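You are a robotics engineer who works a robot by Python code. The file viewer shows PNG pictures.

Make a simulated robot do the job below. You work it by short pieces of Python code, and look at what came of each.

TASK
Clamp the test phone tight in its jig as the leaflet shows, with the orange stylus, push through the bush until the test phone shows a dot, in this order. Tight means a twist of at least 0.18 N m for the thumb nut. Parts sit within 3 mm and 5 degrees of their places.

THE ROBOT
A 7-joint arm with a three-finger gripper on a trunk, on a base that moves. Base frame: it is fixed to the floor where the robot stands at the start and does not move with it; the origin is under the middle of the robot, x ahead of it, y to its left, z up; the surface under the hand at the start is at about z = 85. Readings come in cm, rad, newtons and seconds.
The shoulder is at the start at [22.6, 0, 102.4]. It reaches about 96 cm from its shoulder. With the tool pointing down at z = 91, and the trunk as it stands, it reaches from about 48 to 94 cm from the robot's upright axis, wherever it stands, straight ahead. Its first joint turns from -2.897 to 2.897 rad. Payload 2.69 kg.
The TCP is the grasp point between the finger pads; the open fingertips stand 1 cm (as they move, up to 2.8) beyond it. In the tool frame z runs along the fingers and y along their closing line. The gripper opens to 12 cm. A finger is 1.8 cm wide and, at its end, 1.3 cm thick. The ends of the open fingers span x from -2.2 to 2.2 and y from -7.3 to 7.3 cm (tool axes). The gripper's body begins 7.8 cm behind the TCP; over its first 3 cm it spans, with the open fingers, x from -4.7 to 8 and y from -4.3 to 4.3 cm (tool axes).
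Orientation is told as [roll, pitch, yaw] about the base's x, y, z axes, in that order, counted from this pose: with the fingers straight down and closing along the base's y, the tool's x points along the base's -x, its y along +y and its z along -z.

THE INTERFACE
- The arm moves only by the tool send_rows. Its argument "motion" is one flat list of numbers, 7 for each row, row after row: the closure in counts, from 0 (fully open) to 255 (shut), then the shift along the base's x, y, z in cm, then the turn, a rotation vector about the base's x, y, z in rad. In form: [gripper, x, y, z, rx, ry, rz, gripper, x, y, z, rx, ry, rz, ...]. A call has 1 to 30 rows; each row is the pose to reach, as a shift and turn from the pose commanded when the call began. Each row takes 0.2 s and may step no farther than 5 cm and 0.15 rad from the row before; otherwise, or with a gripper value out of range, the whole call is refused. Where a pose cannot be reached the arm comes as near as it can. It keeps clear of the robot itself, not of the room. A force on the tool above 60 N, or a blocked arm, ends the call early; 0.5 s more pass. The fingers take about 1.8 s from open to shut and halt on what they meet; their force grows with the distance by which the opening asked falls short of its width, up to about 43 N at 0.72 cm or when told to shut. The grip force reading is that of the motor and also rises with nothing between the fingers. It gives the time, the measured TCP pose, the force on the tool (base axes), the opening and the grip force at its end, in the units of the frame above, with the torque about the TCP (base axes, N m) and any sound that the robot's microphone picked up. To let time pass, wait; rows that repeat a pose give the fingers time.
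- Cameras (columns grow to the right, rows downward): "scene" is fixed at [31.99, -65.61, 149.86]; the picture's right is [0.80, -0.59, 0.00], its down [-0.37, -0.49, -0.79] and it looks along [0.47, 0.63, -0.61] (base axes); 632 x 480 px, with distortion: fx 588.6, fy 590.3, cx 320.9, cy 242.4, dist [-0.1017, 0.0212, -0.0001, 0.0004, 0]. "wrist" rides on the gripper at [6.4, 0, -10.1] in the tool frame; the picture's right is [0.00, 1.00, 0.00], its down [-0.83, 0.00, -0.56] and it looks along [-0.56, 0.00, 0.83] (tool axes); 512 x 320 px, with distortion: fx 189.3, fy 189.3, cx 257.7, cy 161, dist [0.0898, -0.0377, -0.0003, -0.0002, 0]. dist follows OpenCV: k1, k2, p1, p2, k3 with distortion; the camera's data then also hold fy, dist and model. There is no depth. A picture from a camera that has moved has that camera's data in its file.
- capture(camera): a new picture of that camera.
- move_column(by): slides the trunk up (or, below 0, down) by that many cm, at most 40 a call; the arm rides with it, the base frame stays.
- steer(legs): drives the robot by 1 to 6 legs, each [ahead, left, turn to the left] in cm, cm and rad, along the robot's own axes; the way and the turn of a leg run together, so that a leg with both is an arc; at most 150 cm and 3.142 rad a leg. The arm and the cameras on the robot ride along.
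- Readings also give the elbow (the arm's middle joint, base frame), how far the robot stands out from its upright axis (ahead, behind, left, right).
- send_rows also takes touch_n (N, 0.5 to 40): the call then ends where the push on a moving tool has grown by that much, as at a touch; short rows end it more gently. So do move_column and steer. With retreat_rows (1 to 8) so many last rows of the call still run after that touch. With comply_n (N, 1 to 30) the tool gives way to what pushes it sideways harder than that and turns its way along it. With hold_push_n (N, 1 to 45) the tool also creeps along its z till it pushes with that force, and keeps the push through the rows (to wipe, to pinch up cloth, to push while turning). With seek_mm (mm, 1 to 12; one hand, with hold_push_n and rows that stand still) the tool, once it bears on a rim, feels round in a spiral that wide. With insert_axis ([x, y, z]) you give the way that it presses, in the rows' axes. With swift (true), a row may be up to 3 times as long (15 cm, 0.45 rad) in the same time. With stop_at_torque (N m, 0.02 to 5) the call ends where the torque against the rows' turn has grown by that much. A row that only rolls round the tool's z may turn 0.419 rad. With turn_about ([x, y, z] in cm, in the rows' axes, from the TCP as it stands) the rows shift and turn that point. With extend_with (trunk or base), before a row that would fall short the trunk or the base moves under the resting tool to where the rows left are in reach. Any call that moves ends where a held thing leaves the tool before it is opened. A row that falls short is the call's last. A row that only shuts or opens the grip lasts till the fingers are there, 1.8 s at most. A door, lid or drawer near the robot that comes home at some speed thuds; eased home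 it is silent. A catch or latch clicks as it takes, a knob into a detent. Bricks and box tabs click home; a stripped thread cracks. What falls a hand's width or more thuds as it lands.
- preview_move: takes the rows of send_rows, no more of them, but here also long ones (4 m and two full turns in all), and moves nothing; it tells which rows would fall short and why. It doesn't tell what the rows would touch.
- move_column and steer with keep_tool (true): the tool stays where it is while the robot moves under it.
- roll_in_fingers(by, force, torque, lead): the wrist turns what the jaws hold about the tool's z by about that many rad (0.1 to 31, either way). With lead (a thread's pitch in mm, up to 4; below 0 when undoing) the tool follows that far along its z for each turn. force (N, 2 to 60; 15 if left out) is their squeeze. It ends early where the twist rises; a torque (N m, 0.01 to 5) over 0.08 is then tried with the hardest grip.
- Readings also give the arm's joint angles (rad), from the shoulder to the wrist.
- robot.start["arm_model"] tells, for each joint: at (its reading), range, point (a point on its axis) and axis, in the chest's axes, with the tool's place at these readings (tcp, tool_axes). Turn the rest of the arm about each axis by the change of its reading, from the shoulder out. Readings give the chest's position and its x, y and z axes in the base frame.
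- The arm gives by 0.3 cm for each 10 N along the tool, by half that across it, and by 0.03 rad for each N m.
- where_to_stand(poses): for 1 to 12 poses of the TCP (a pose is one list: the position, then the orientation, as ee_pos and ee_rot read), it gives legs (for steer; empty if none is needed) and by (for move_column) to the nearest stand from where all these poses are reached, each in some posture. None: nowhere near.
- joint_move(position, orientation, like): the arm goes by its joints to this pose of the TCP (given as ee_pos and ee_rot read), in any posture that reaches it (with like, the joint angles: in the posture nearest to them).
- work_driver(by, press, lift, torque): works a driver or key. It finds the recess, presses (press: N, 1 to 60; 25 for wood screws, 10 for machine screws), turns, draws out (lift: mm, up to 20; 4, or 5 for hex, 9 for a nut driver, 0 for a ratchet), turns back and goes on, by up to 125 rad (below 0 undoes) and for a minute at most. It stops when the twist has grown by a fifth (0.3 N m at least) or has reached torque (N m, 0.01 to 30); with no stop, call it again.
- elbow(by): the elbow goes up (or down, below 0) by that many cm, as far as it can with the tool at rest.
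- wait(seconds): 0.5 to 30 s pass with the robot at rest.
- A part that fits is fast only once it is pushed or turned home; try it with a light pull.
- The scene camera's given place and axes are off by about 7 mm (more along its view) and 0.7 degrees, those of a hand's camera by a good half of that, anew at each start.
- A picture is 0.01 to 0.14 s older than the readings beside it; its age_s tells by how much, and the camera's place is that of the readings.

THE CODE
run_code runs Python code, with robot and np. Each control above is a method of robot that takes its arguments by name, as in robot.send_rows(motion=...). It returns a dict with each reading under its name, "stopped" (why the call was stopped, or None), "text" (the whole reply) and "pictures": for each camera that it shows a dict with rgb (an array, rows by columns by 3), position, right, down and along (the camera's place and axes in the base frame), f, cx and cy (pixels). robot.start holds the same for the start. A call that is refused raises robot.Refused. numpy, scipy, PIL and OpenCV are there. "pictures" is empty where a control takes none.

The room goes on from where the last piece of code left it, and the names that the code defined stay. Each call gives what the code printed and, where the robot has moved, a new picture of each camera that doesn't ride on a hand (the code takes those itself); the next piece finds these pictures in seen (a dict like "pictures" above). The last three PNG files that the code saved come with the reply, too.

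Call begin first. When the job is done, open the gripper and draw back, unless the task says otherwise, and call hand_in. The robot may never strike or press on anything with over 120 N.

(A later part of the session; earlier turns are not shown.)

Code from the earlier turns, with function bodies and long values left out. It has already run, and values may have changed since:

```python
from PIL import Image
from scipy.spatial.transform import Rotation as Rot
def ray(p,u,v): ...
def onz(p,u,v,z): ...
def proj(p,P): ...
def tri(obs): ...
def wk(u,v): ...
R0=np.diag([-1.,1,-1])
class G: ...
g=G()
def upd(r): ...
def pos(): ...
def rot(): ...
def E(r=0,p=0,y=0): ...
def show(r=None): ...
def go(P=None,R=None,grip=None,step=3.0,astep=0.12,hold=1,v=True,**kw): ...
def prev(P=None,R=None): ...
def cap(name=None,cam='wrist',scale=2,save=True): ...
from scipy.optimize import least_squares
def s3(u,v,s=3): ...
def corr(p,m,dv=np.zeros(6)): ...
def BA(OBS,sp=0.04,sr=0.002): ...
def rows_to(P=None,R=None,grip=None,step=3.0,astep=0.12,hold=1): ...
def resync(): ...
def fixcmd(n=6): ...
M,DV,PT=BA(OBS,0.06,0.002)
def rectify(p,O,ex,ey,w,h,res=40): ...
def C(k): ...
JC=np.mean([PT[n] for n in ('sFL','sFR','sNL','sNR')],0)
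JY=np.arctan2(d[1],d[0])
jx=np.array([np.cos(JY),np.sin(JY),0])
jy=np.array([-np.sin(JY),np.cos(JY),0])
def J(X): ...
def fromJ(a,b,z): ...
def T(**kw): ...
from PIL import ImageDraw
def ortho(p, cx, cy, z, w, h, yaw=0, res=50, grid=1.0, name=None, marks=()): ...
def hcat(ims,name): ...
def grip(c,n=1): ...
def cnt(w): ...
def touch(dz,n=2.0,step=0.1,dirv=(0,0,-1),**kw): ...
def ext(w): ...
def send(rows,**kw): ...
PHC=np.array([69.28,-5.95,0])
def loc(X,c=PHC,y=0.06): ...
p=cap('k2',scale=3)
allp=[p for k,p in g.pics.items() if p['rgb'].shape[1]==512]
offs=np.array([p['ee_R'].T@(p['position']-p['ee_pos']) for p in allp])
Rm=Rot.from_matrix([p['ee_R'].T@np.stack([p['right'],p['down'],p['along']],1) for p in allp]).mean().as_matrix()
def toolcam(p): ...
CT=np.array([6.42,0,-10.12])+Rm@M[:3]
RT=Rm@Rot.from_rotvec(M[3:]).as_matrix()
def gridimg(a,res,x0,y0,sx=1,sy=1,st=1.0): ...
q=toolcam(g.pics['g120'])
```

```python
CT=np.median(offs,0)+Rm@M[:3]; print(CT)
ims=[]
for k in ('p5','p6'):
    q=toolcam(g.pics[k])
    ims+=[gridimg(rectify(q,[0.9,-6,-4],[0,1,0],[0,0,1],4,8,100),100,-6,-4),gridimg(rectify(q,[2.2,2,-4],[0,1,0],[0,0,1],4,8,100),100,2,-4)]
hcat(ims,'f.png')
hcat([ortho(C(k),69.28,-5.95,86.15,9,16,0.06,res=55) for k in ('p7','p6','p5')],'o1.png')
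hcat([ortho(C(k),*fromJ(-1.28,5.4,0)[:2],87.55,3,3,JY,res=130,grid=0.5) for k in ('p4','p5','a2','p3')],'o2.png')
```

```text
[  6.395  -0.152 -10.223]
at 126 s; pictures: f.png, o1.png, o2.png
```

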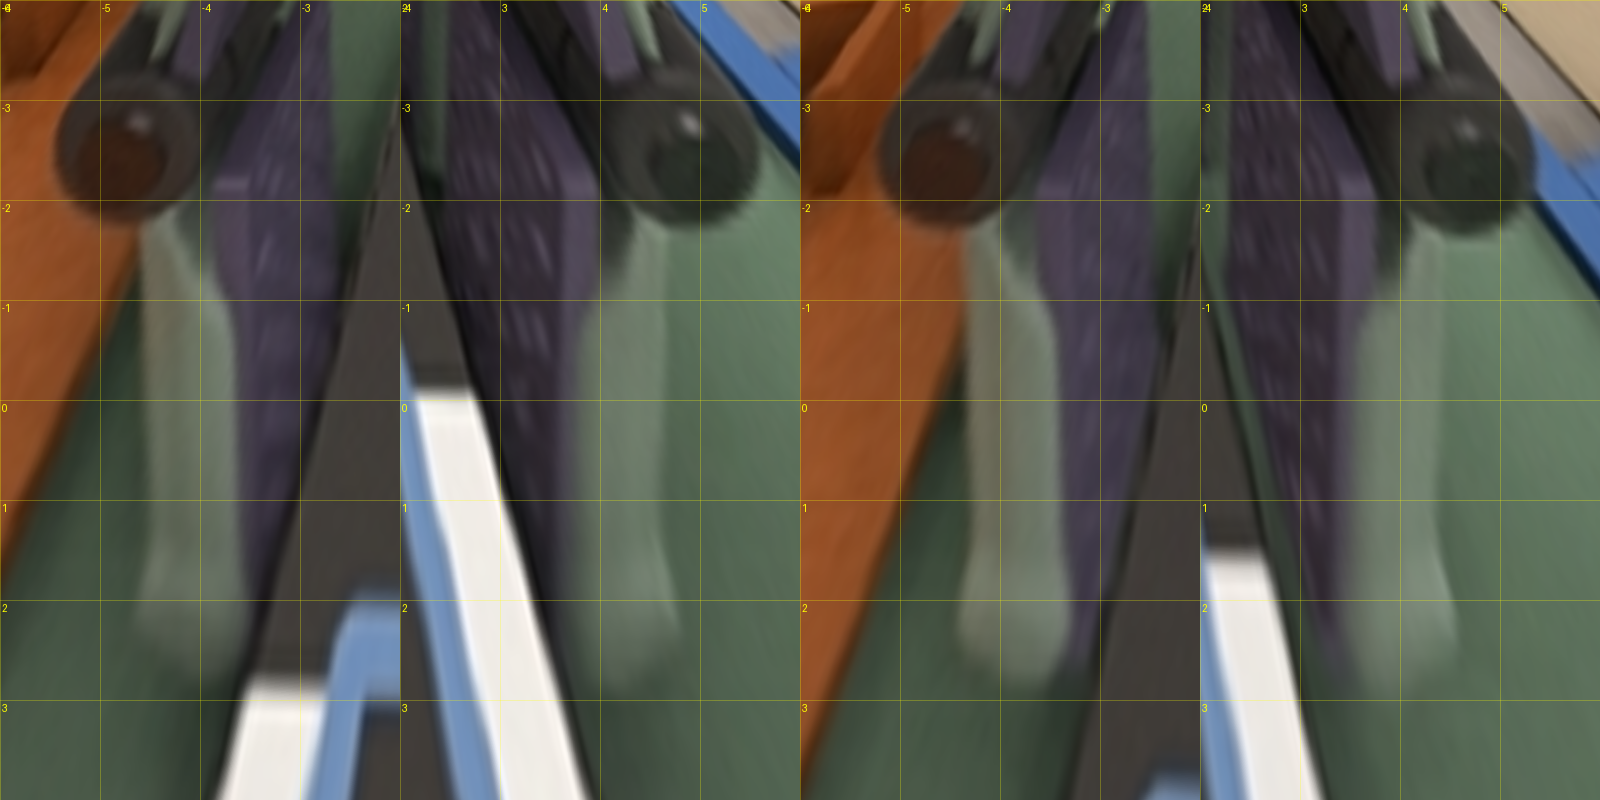

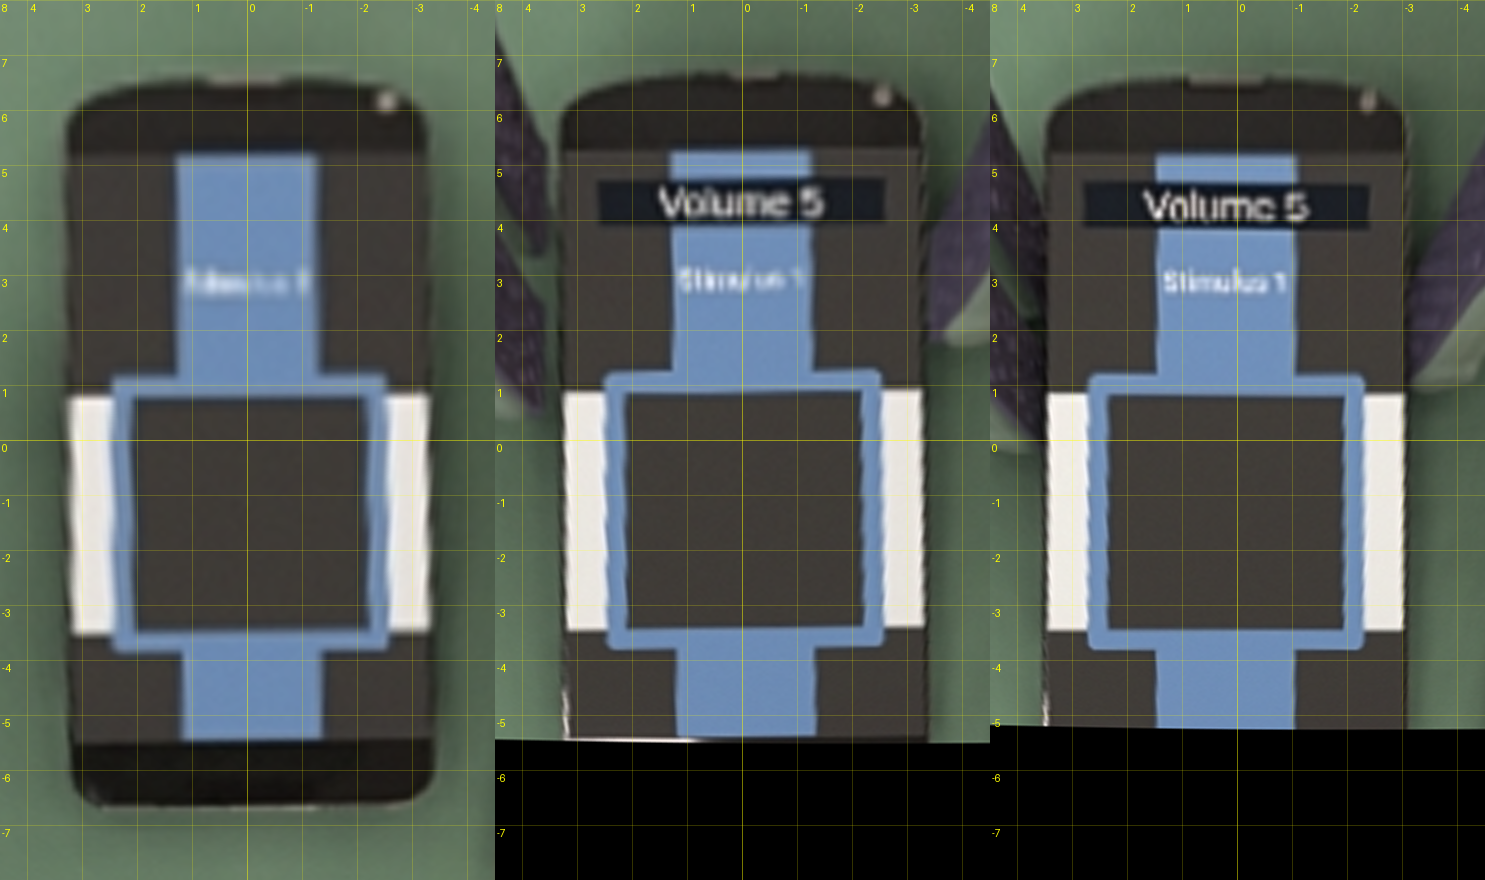

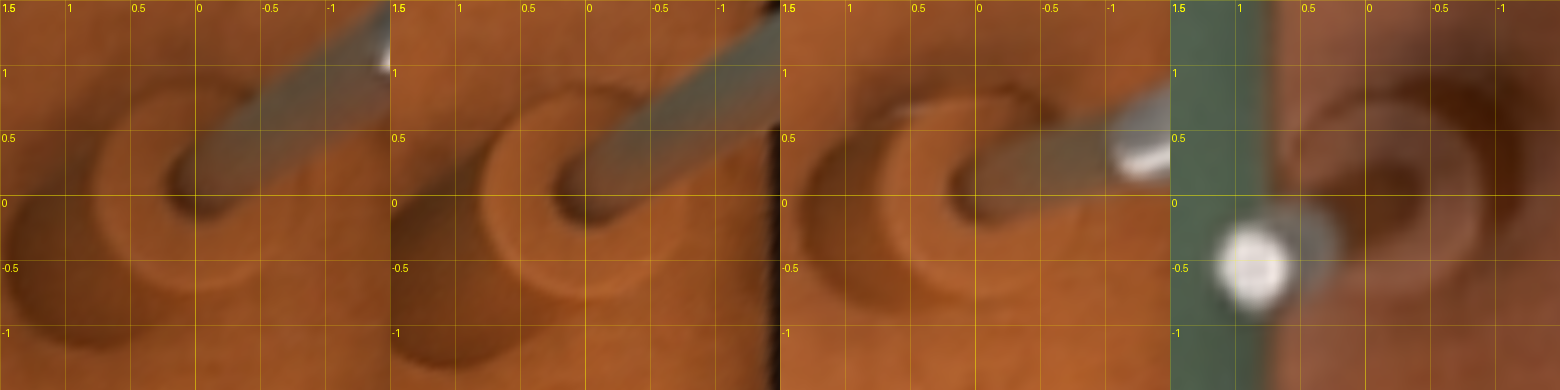

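```python
fixcmd(8)
PHY=0.071; PHC=np.array([69.28,-5.95,0]); 
gp=PHC-1.8*np.array([np.cos(PHY),np.sin(PHY),0])
grip(cnt(7.8),2)
go([gp[0],gp[1],90.5],E(y=PHY),hold=1,step=2)
r=go([gp[0],gp[1],87.92],None,step=0.5,hold=1,touch_n=4)
p=cap('p8',scale=3)
def toolortho(k,ztool,cx=0,cy=0,w=10,h=16,res=55,grid=1.0,name=None,marks=()):
    # plane at tool z = ztool; up = -tool x (base +x at yaw 0), left = +tool y
    q=dict(g.pics[k]); q['position']=R0@CT; q['right'],q['down'],q['along']=(R0@RT).T
    return ortho(q,cx,cy,-ztool,w,h,0,res,grid,name,marks)
toolortho('p8',87.92-86.15,name='o1.png')
```

```text
cmd shifted [ 0.007 -0.064  0.082 -0.001  0.002 -0.   ]
t 128.6 pos [67.5, -6.06, 90.48] rot [-0.002, -0.003, 0.068] F [0.4, -1.2, 0.1] T [0.03, -0.05, 0.01] w 7.88 gf 0.1 stop None
t 130.2 pos [67.48, -5.95, 87.96] rot [-0.002, -0.003, 0.068] F [-0.5, -0.8, 0.1] T [0.0, 0.0, -0.01] w 7.88 gf 0.0 stop None
at 130 s; pictures: scene, p8.png, o1.png
```

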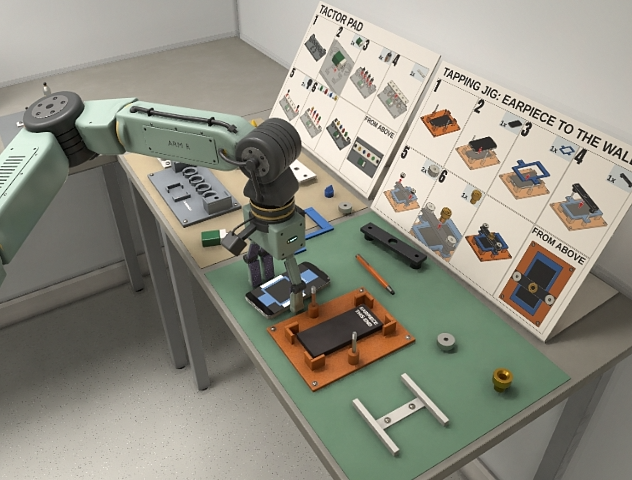

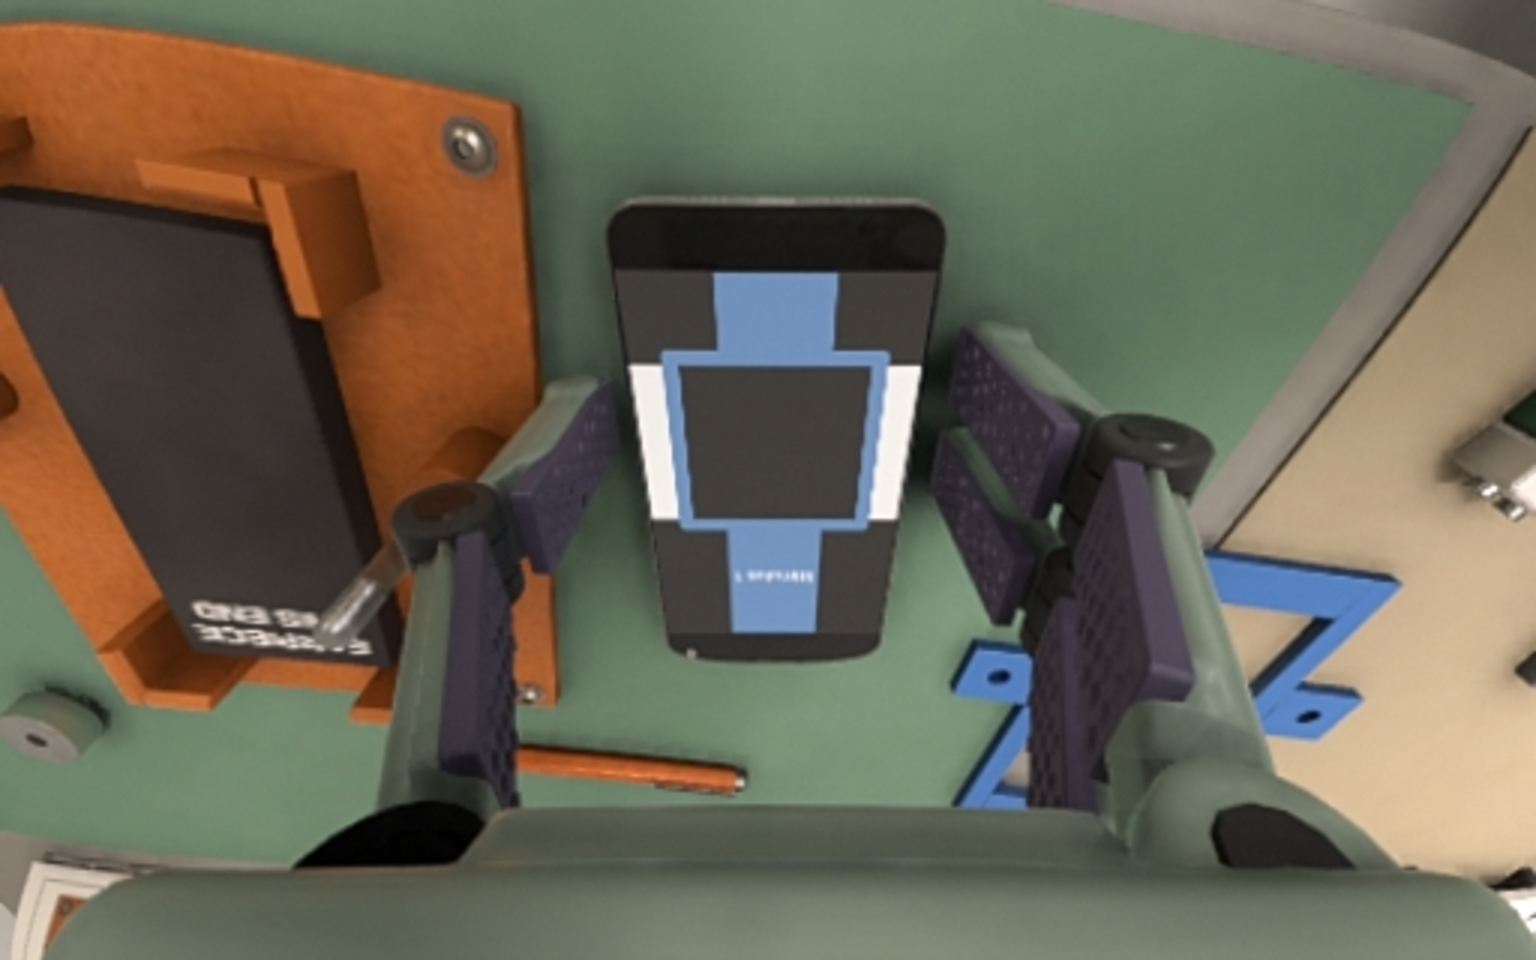

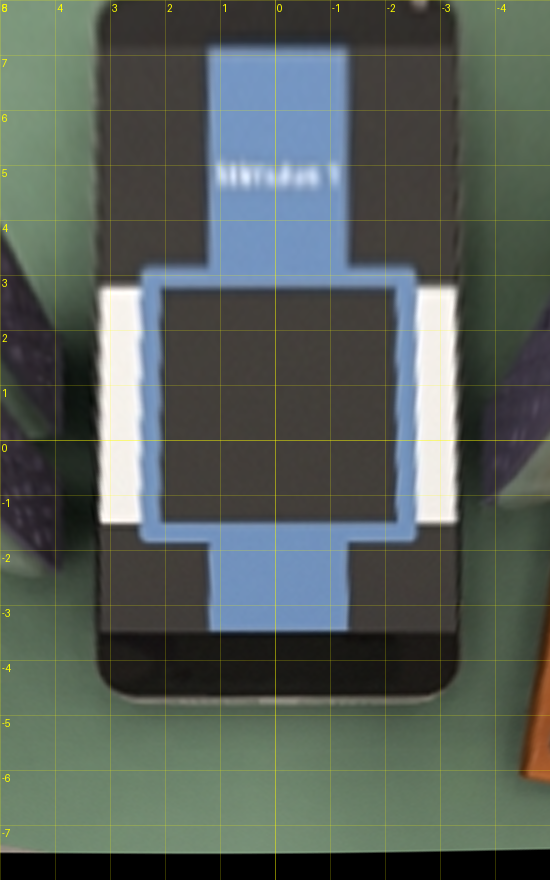

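```python
for w in (7.1,6.1):
    r=grip(cnt(w),3); show(r)
cap('p9',save=False)
r=go([gp[0],gp[1],88.5],None,step=0.2,hold=3); print(r.get('mean force'))
cap('p10',save=False)
hcat([toolortho(k,87.92-86.15,cx=2) for k in ('p9','p10')],'o1.png')
```

```text
t 131.2 pos [67.48, -5.95, 87.96] rot [-0.002, -0.003, 0.068] F [0.2, 0.7, -0.4] T [0.02, 0.0, -0.03] w 7.11 gf 0.0 stop None
t 132.6 pos [67.47, -5.95, 87.97] rot [-0.002, -0.003, 0.068] F [-0.1, 1.3, -0.2] T [0.01, 0.06, -0.02] w 6.63 gf 25.4 stop None
t 133.9 pos [67.29, -6.11, 88.73] rot [-0.002, -0.001, 0.068] F [0.4, 0.4, -1.9] T [0.02, 0.06, 0.04] w 6.63 gf 25.1 stop None
[0.1, 0.18, -1.63]
at 134 s; pictures: scene, o1.png
```

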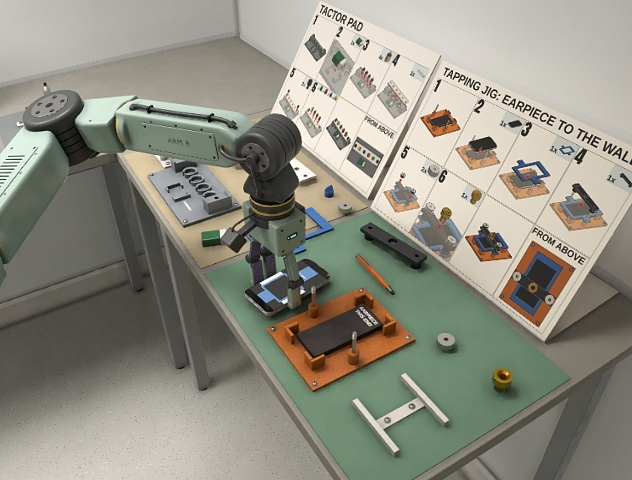

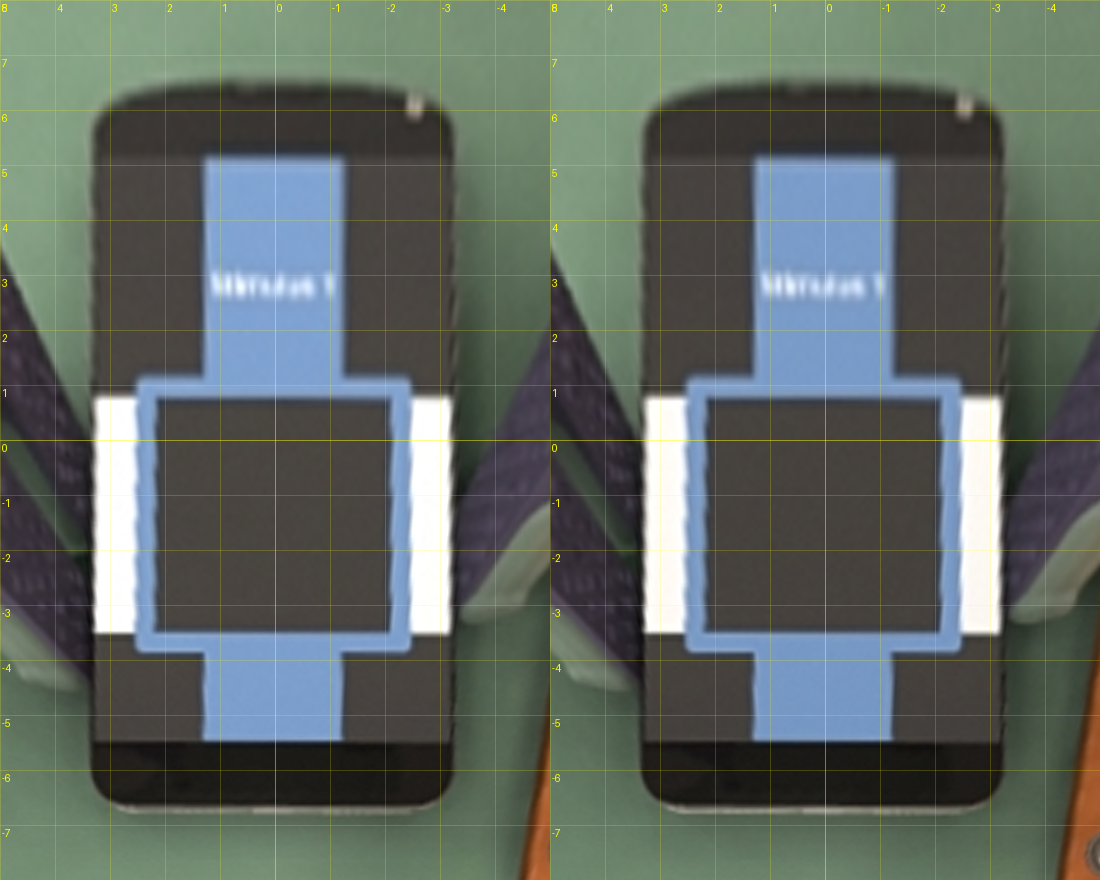

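```python
go([gp[0],gp[1],95.8],None,step=1.5,hold=0)
tp=fromJ(-1.95,-0.04,95.8)
go(tp,E(y=JY),step=1.5,hold=2)
tp[2]=95
r=go(tp,E(y=JY),step=1,hold=2)
cap('p11',scale=3)
print(tp,np.array(g.err))
```

```text
t 135.3 pos [67.43, -5.98, 95.95] rot [-0.002, -0.002, 0.067] F [0.1, 0.6, -1.3] T [-0.03, -0.03, -0.04] w 6.63 gf 24.8 stop None
t 137.7 pos [67.76, -18.72, 95.85] rot [0.0, -0.006, -0.097] F [-0.9, 0.7, -1.4] T [-0.02, 0.0, 0.0] w 6.63 gf 24.9 stop None
t 138.3 pos [67.78, -18.7, 95.14] rot [0.0, -0.006, -0.097] F [-0.2, -0.4, -1.4] T [0.0, 0.04, 0.0] w 6.63 gf 24.8 stop None
[ 67.774 -18.579  95.   ] [[ 0.143 -0.066  0.058  0.001 -0.002  0.   ]
 [ 0.223  0.044 -0.042 -0.    -0.002  0.   ]
 [ 0.223  0.044 -0.042 -0.    -0.002  0.   ]
 [ 0.053 -0.146  0.077  0.003 -0.003 -0.003]
 [ 0.053 -0.056  0.088  0.002 -0.007 -0.003]
 [ 0.003 -0.146  0.077  0.002 -0.006 -0.002]
 [ 0.033  0.064  0.017  0.003 -0.006 -0.004]
 [-0.048 -0.116 -0.003 -0.003 -0.004 -0.002]
 [-0.057  0.074  0.098  0.004  0.001  0.001]
 [ 0.042 -0.016 -0.113 -0.    -0.002  0.   ]
 [-0.007  0.064  0.107  0.004  0.001  0.002]
 [ 0.023 -0.116 -0.162  0.002  0.002  0.001]
 [ 0.072  0.084 -0.063 -0.003  0.002  0.002]
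 [ 0.042 -0.126  0.058  0.     0.002 -0.002]
 [-0.068  0.154  0.077 -0.002 -0.002 -0.003]
 [-0.067  0.154  0.088 -0.002 -0.002 -0.003]
 [ 0.015  0.018 -0.02  -0.002 -0.003 -0.003]
 [-0.005  0.128  0.04  -0.002 -0.003 -0.003]
 [-0.005  0.128  0.04  -0.002 -0.003 -0.003]
 [-0.015  0.128  0.05  -0.002 -0.003 -0.003]
 [-0.195 -0.032  0.23  -0.002 -0.001 -0.003]
 [-0.055  0.098  0.15  -0.002 -0.002 -0.004]
 [-0.014 -0.141  0.05  -0.001 -0.006 -0.004]
 [ 0.006 -0.121  0.14  -0.001 -0.006 -0.004]]
at 138 s; pictures: scene, p11.png
```

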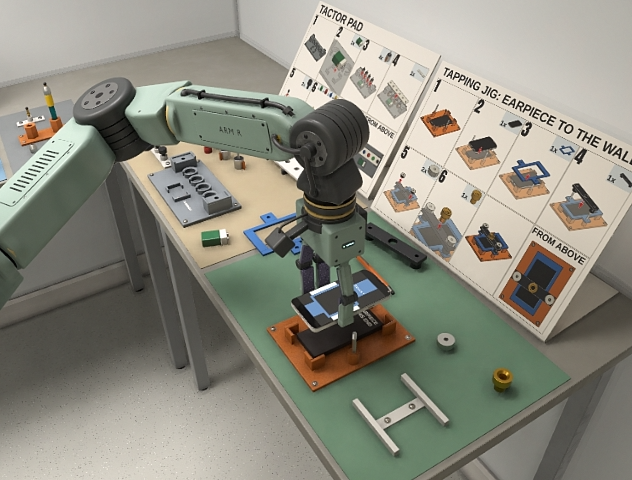

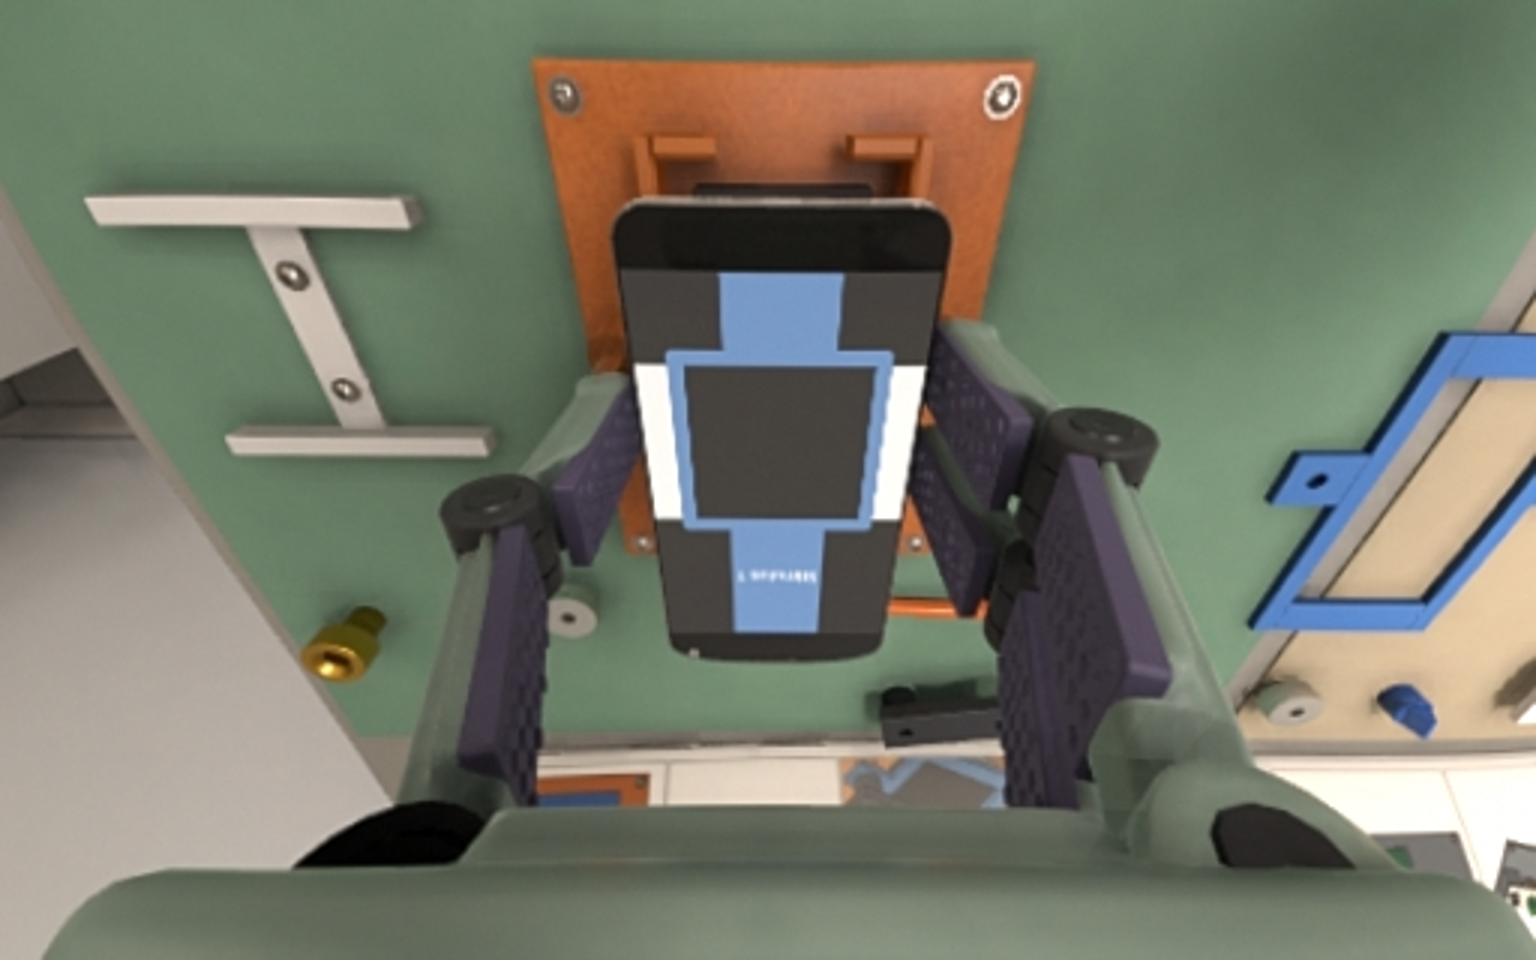

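```python
def refine(k,obs,sp=0.15,sr=0.003,v=True):
    p=g.pics[k]; ns=list(obs); X=np.array([PT[n] for n in ns]); uv=np.array([s3(*obs[n]) for n in ns])
    def res(dv): return np.r_[((proj(corr(p,M,dv),X)-uv)/0.35).ravel(),dv[:3]/sp,dv[3:]/sr]
    s=least_squares(res,np.zeros(6),loss='soft_l1'); DV[k]=s.x
    q=C(k); Rc=np.stack([q['right'],q['down'],q['along']],1); Rt=Rc@RT.T; P=q['position']-Rt@CT
    e=Rot.from_matrix(Rt@R0).as_euler('xyz')
    if v: print(k,'rms',np.sqrt(np.mean(s.fun[:-6]**2))*.35,'dv',s.x,'TCP',P,'inJ',J(P),'rot',e,'yaw-JY',round(e[2]-JY,4),'| cmd',g.cP,'diff',P-g.cP)
    return P,Rot.from_matrix(Rt@R0)
P,Rr=refine('p11',dict(sNR=(564,95),sNL=(1002,97),sFR=(643,543),sFL=(915,543),h1=(291,275),h2=(345,389),cNR=(532,58),cNL=(1038,61),nut1=(569,618),f1=(1318,481),nut2=(1298,712),b1=(905,733)))
tp[2]=91.0
r=go(tp,E(y=JY),step=0.5,hold=1,touch_n=3)
cap('p12',scale=3)
```

```text
p11 rms 0.22195737183875341 dv [ 0.07   0.02  -0.007 -0.002  0.002  0.   ] TCP [ 67.9   -18.718  95.117] inJ [-1.812 -0.167 95.117] rot [-0.002 -0.004 -0.096] yaw-JY -0.0031 | cmd [ 67.774 -18.579  95.   ] diff [ 0.125 -0.139  0.117]
t 140.3 pos [67.77, -18.61, 90.92] rot [0.0, -0.006, -0.097] F [-0.4, 0.2, -1.7] T [0.0, 0.04, -0.01] w 6.63 gf 24.8 stop None
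at 140 s; pictures: scene, p12.png
```

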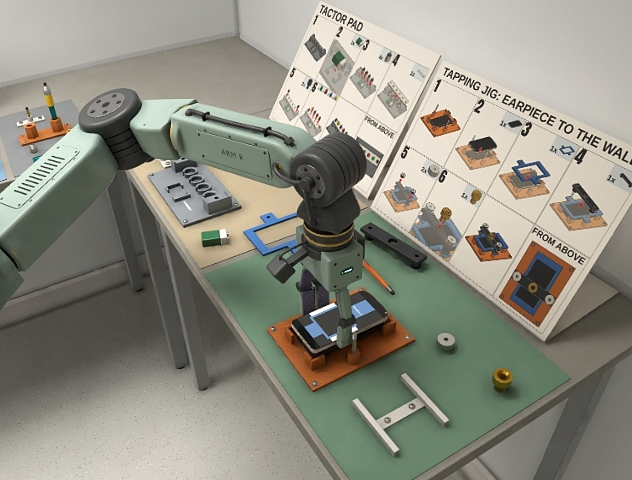

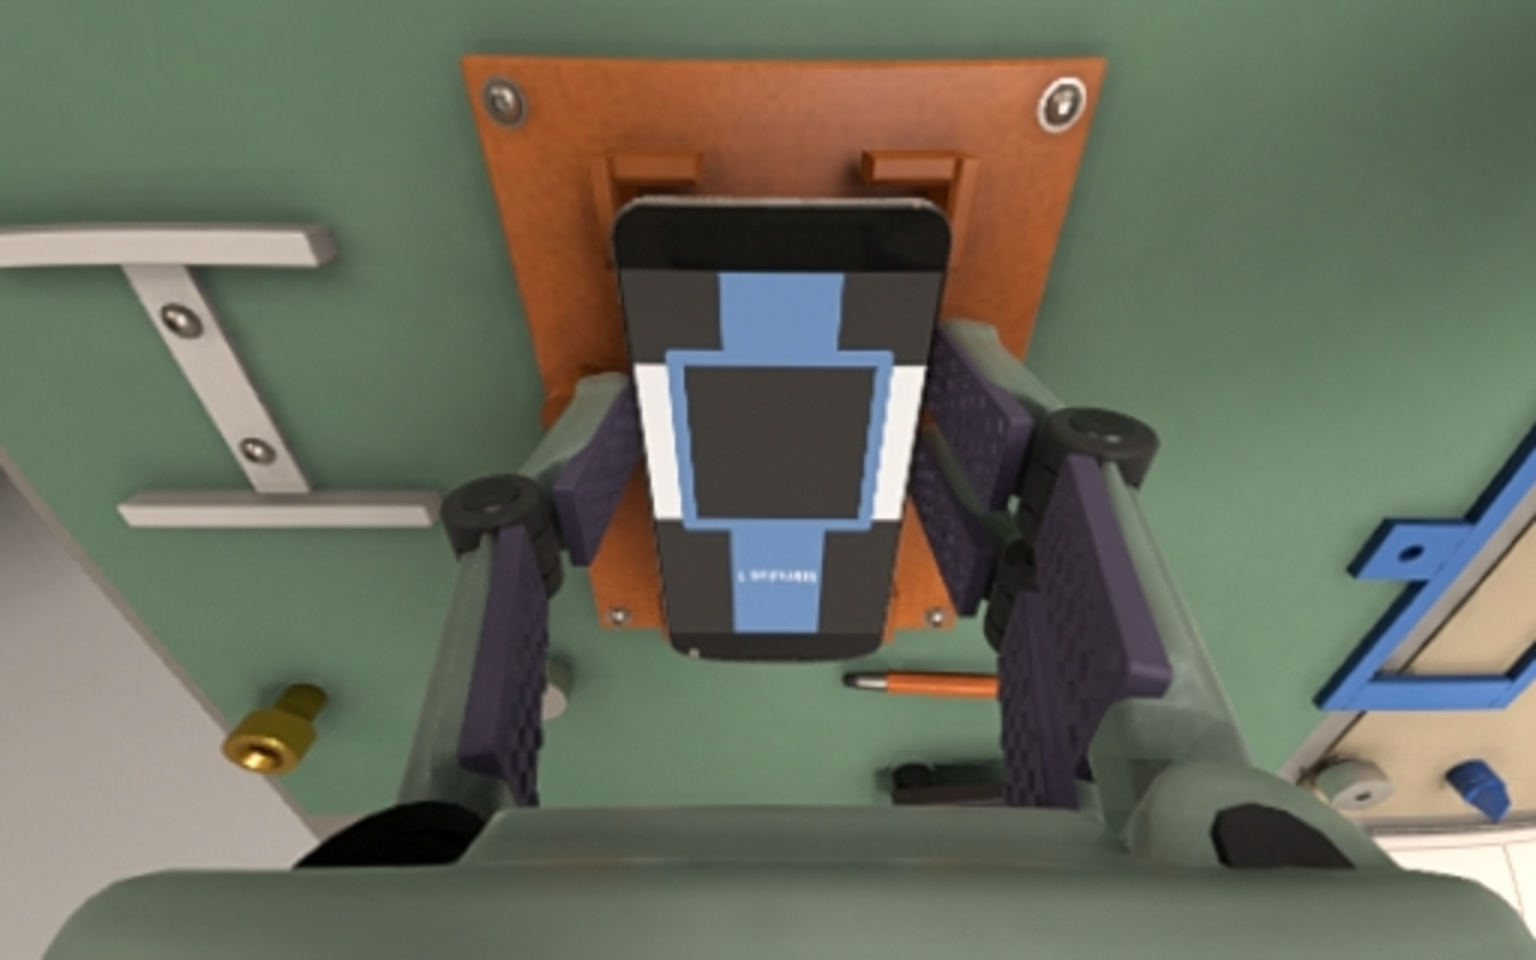

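```python
P,Rr=refine('p12',dict(sNR=(503,101),sNL=(1061,104),sFR=(618,616),sFL=(936,617),h1=(181,320),h2=(257,451),cNR=(461,55),cNL=(1109,58),cFR=(602,629),cFL=(956,629),f1=(1411,552),nut2=(1361,796)))
zt=P[2]-1.78
hcat([ortho(C('p12'),JC[0],JC[1],zt,10,17,JY,res=55),ortho(C('p12'),JC[0],JC[1],87.7,10,17,JY,res=55)],'o1.png')
```

```text
p12 rms 0.2660867666140605 dv [ 0.04  -0.006 -0.014 -0.001  0.001  0.   ] TCP [ 67.819 -18.638  90.92 ] inJ [-1.9   -0.095 90.92 ] rot [-0.002 -0.004 -0.095] yaw-JY -0.0024 | cmd [ 67.774 -18.579  91.   ] diff [ 0.045 -0.059 -0.08 ]
at 140 s; pictures: o1.png
```

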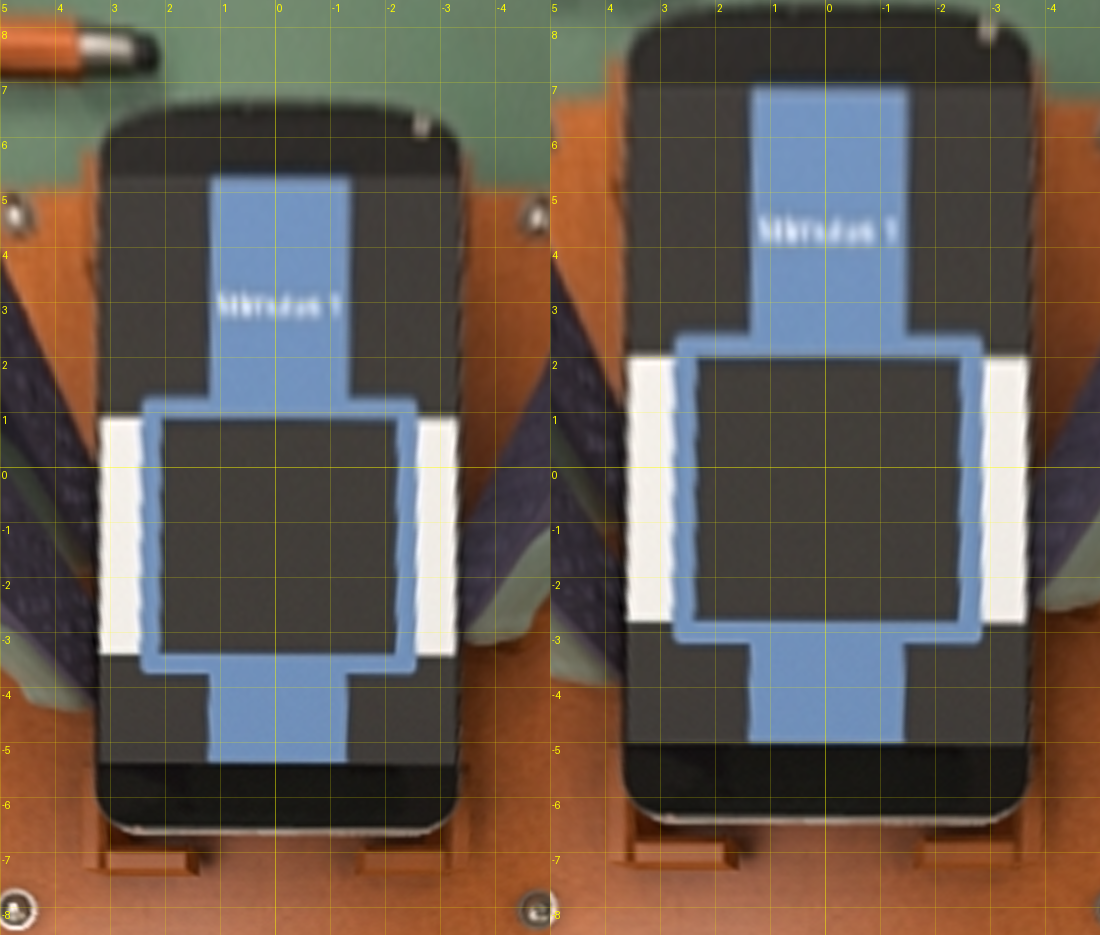

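```python
go(g.cP-0.03*jx+0.06*jy,E(y=JY+0.003,p=0.003),hold=1)
r=touch(1.45,3.0,0.06)
r=upd(robot.wait(seconds=0.5)); show()
cap('p13',scale=3)
```

```text
t 140.8 pos [67.81, -18.67, 91.0] rot [0.005, 0.002, -0.086] F [0.0, 0.0, -2.2] T [0.01, 0.04, 0.01] w 6.63 gf 24.9 stop None
t 146.0 pos [67.72, -18.43, 89.67] rot [0.004, 0.0, -0.086] F [0.1, 0.6, -1.1] T [-0.06, 0.0, -0.03] w 6.63 gf 25.1 stop None
t 146.5 pos [67.72, -18.43, 89.67] rot [0.004, 0.0, -0.086] F [-0.6, 0.2, -0.7] T [0.01, -0.04, -0.01] w 6.63 gf 25.4 stop None
at 147 s; pictures: scene, p13.png
```

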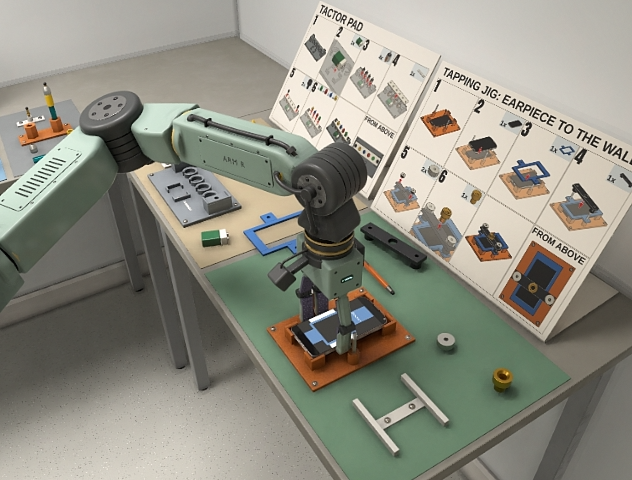

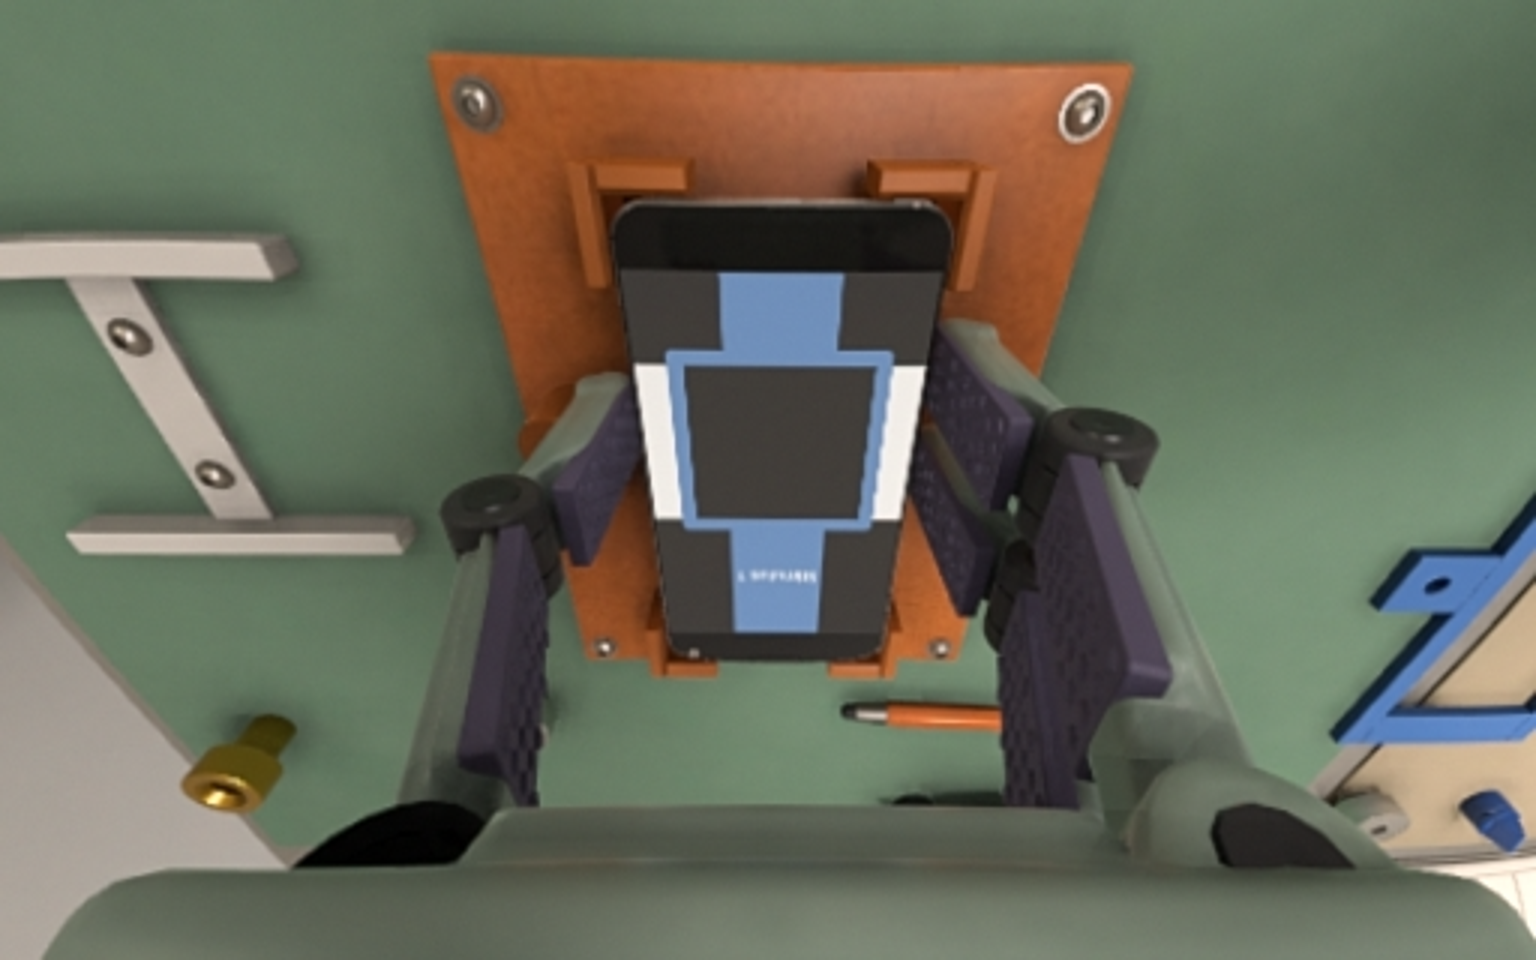

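```python
r=touch(0.4,2.5,0.04)
r=upd(robot.wait(seconds=0.5)); show()
r=grip(cnt(7.1),3); show(); print(r['text'])
cap('p14',scale=3)
```

```text
t 147.8 pos [67.72, -18.43, 89.65] rot [0.004, 0.002, -0.087] F [-0.2, -0.8, 1.0] T [-0.03, -0.1, -0.03] w 6.63 gf 24.6 stop stopped in row 4: the force on the tool changed by as much as was asked; the commanded pose now lies on the row's line, as far along as the tool got
t 148.3 pos [67.83, -18.62, 89.56] rot [0.004, 0.002, -0.087] F [-0.3, 1.6, -0.8] T [-0.03, -0.06, 0.04] w 6.63 gf 25.0 stop None
t 149.3 pos [67.76, -18.52, 89.44] rot [0.004, 0.003, -0.087] F [-0.3, 0.4, -2.8] T [-0.02, -0.01, 0.01] w 7.07 gf 0.1 stop None
t: 149.3
ee_pos: [67.76, -18.52, 89.44]
ee_rot: [0.004, 0.003, -0.087]
contact_force: [-0.3, 0.4, -2.8]
mean force: [-0.61, 0.54, -1.52]
torque: [-0.02, -0.01, 0.01]
width: 7.07
grip_force: 0.1
joint angles: [-0.534, 1.796, 1.449, 1.799, -1.817, -1.639, -1.201]
elbow: [54.42, 14.88, 110.1]
joints allow a turn about the tool's z of: [4.189, -1.92]
trunk travel left (down, up): [-59.2, 2.1]
robot x, y, heading: [0.19, 0.02, 0.005]
stands out: [72.7, 30.6, 30.6, 30.6]
chest position: [12.61, -0.07, 101.43]
chest axes: [[1.0, 0.0, -0.0001], [0.0, 1.0, 0.0], [0.0001, 0.0, 1.0]]
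at 149 s; pictures: scene, p14.png
```

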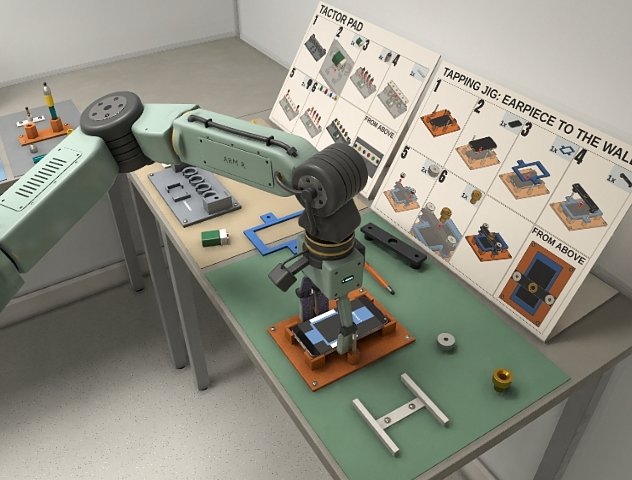

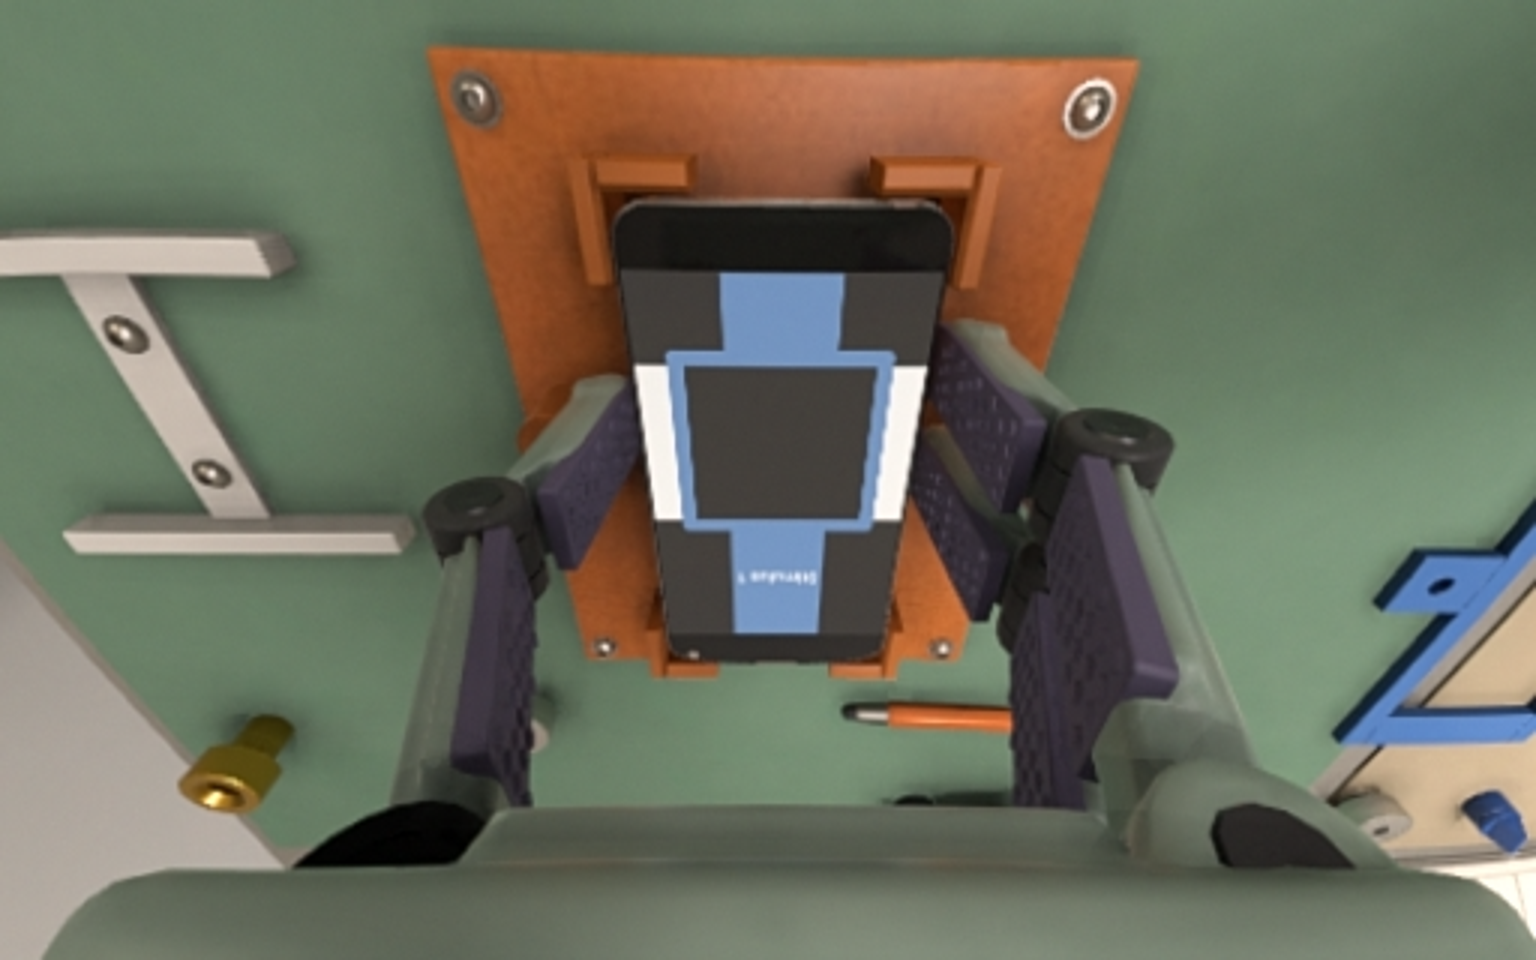

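```python
P0=g.cP.copy()
r=go(P0+[0,0,1.2],None,step=0.2,hold=3); print(r.get('mean force'))
cap('p15',scale=2)
r=go(P0+[0,0,7],None,step=1,hold=1)
grip(0,1)
go(fromJ(-2,0,96.5),E(y=JY),hold=2)
cap('p16',scale=3)
```

```text
t 151.4 pos [67.96, -18.61, 90.91] rot [0.003, 0.002, -0.089] F [0.0, 0.2, -0.1] T [0.03, 0.03, 0.02] w 7.11 gf 0.2 stop None
[-0.05, -0.26, 0.07]
t 153.0 pos [67.83, -18.69, 96.59] rot [0.003, 0.002, -0.089] F [-0.5, 0.1, 0.4] T [-0.02, -0.01, -0.04] w 7.11 gf 0.0 stop None
t 154.7 pos [67.7, -18.56, 96.47] rot [0.003, 0.002, -0.089] F [-0.2, -0.4, 0.7] T [-0.01, 0.0, -0.01] w 11.98 gf 0.0 stop None
at 155 s; pictures: scene, p15.png, p16.png
```

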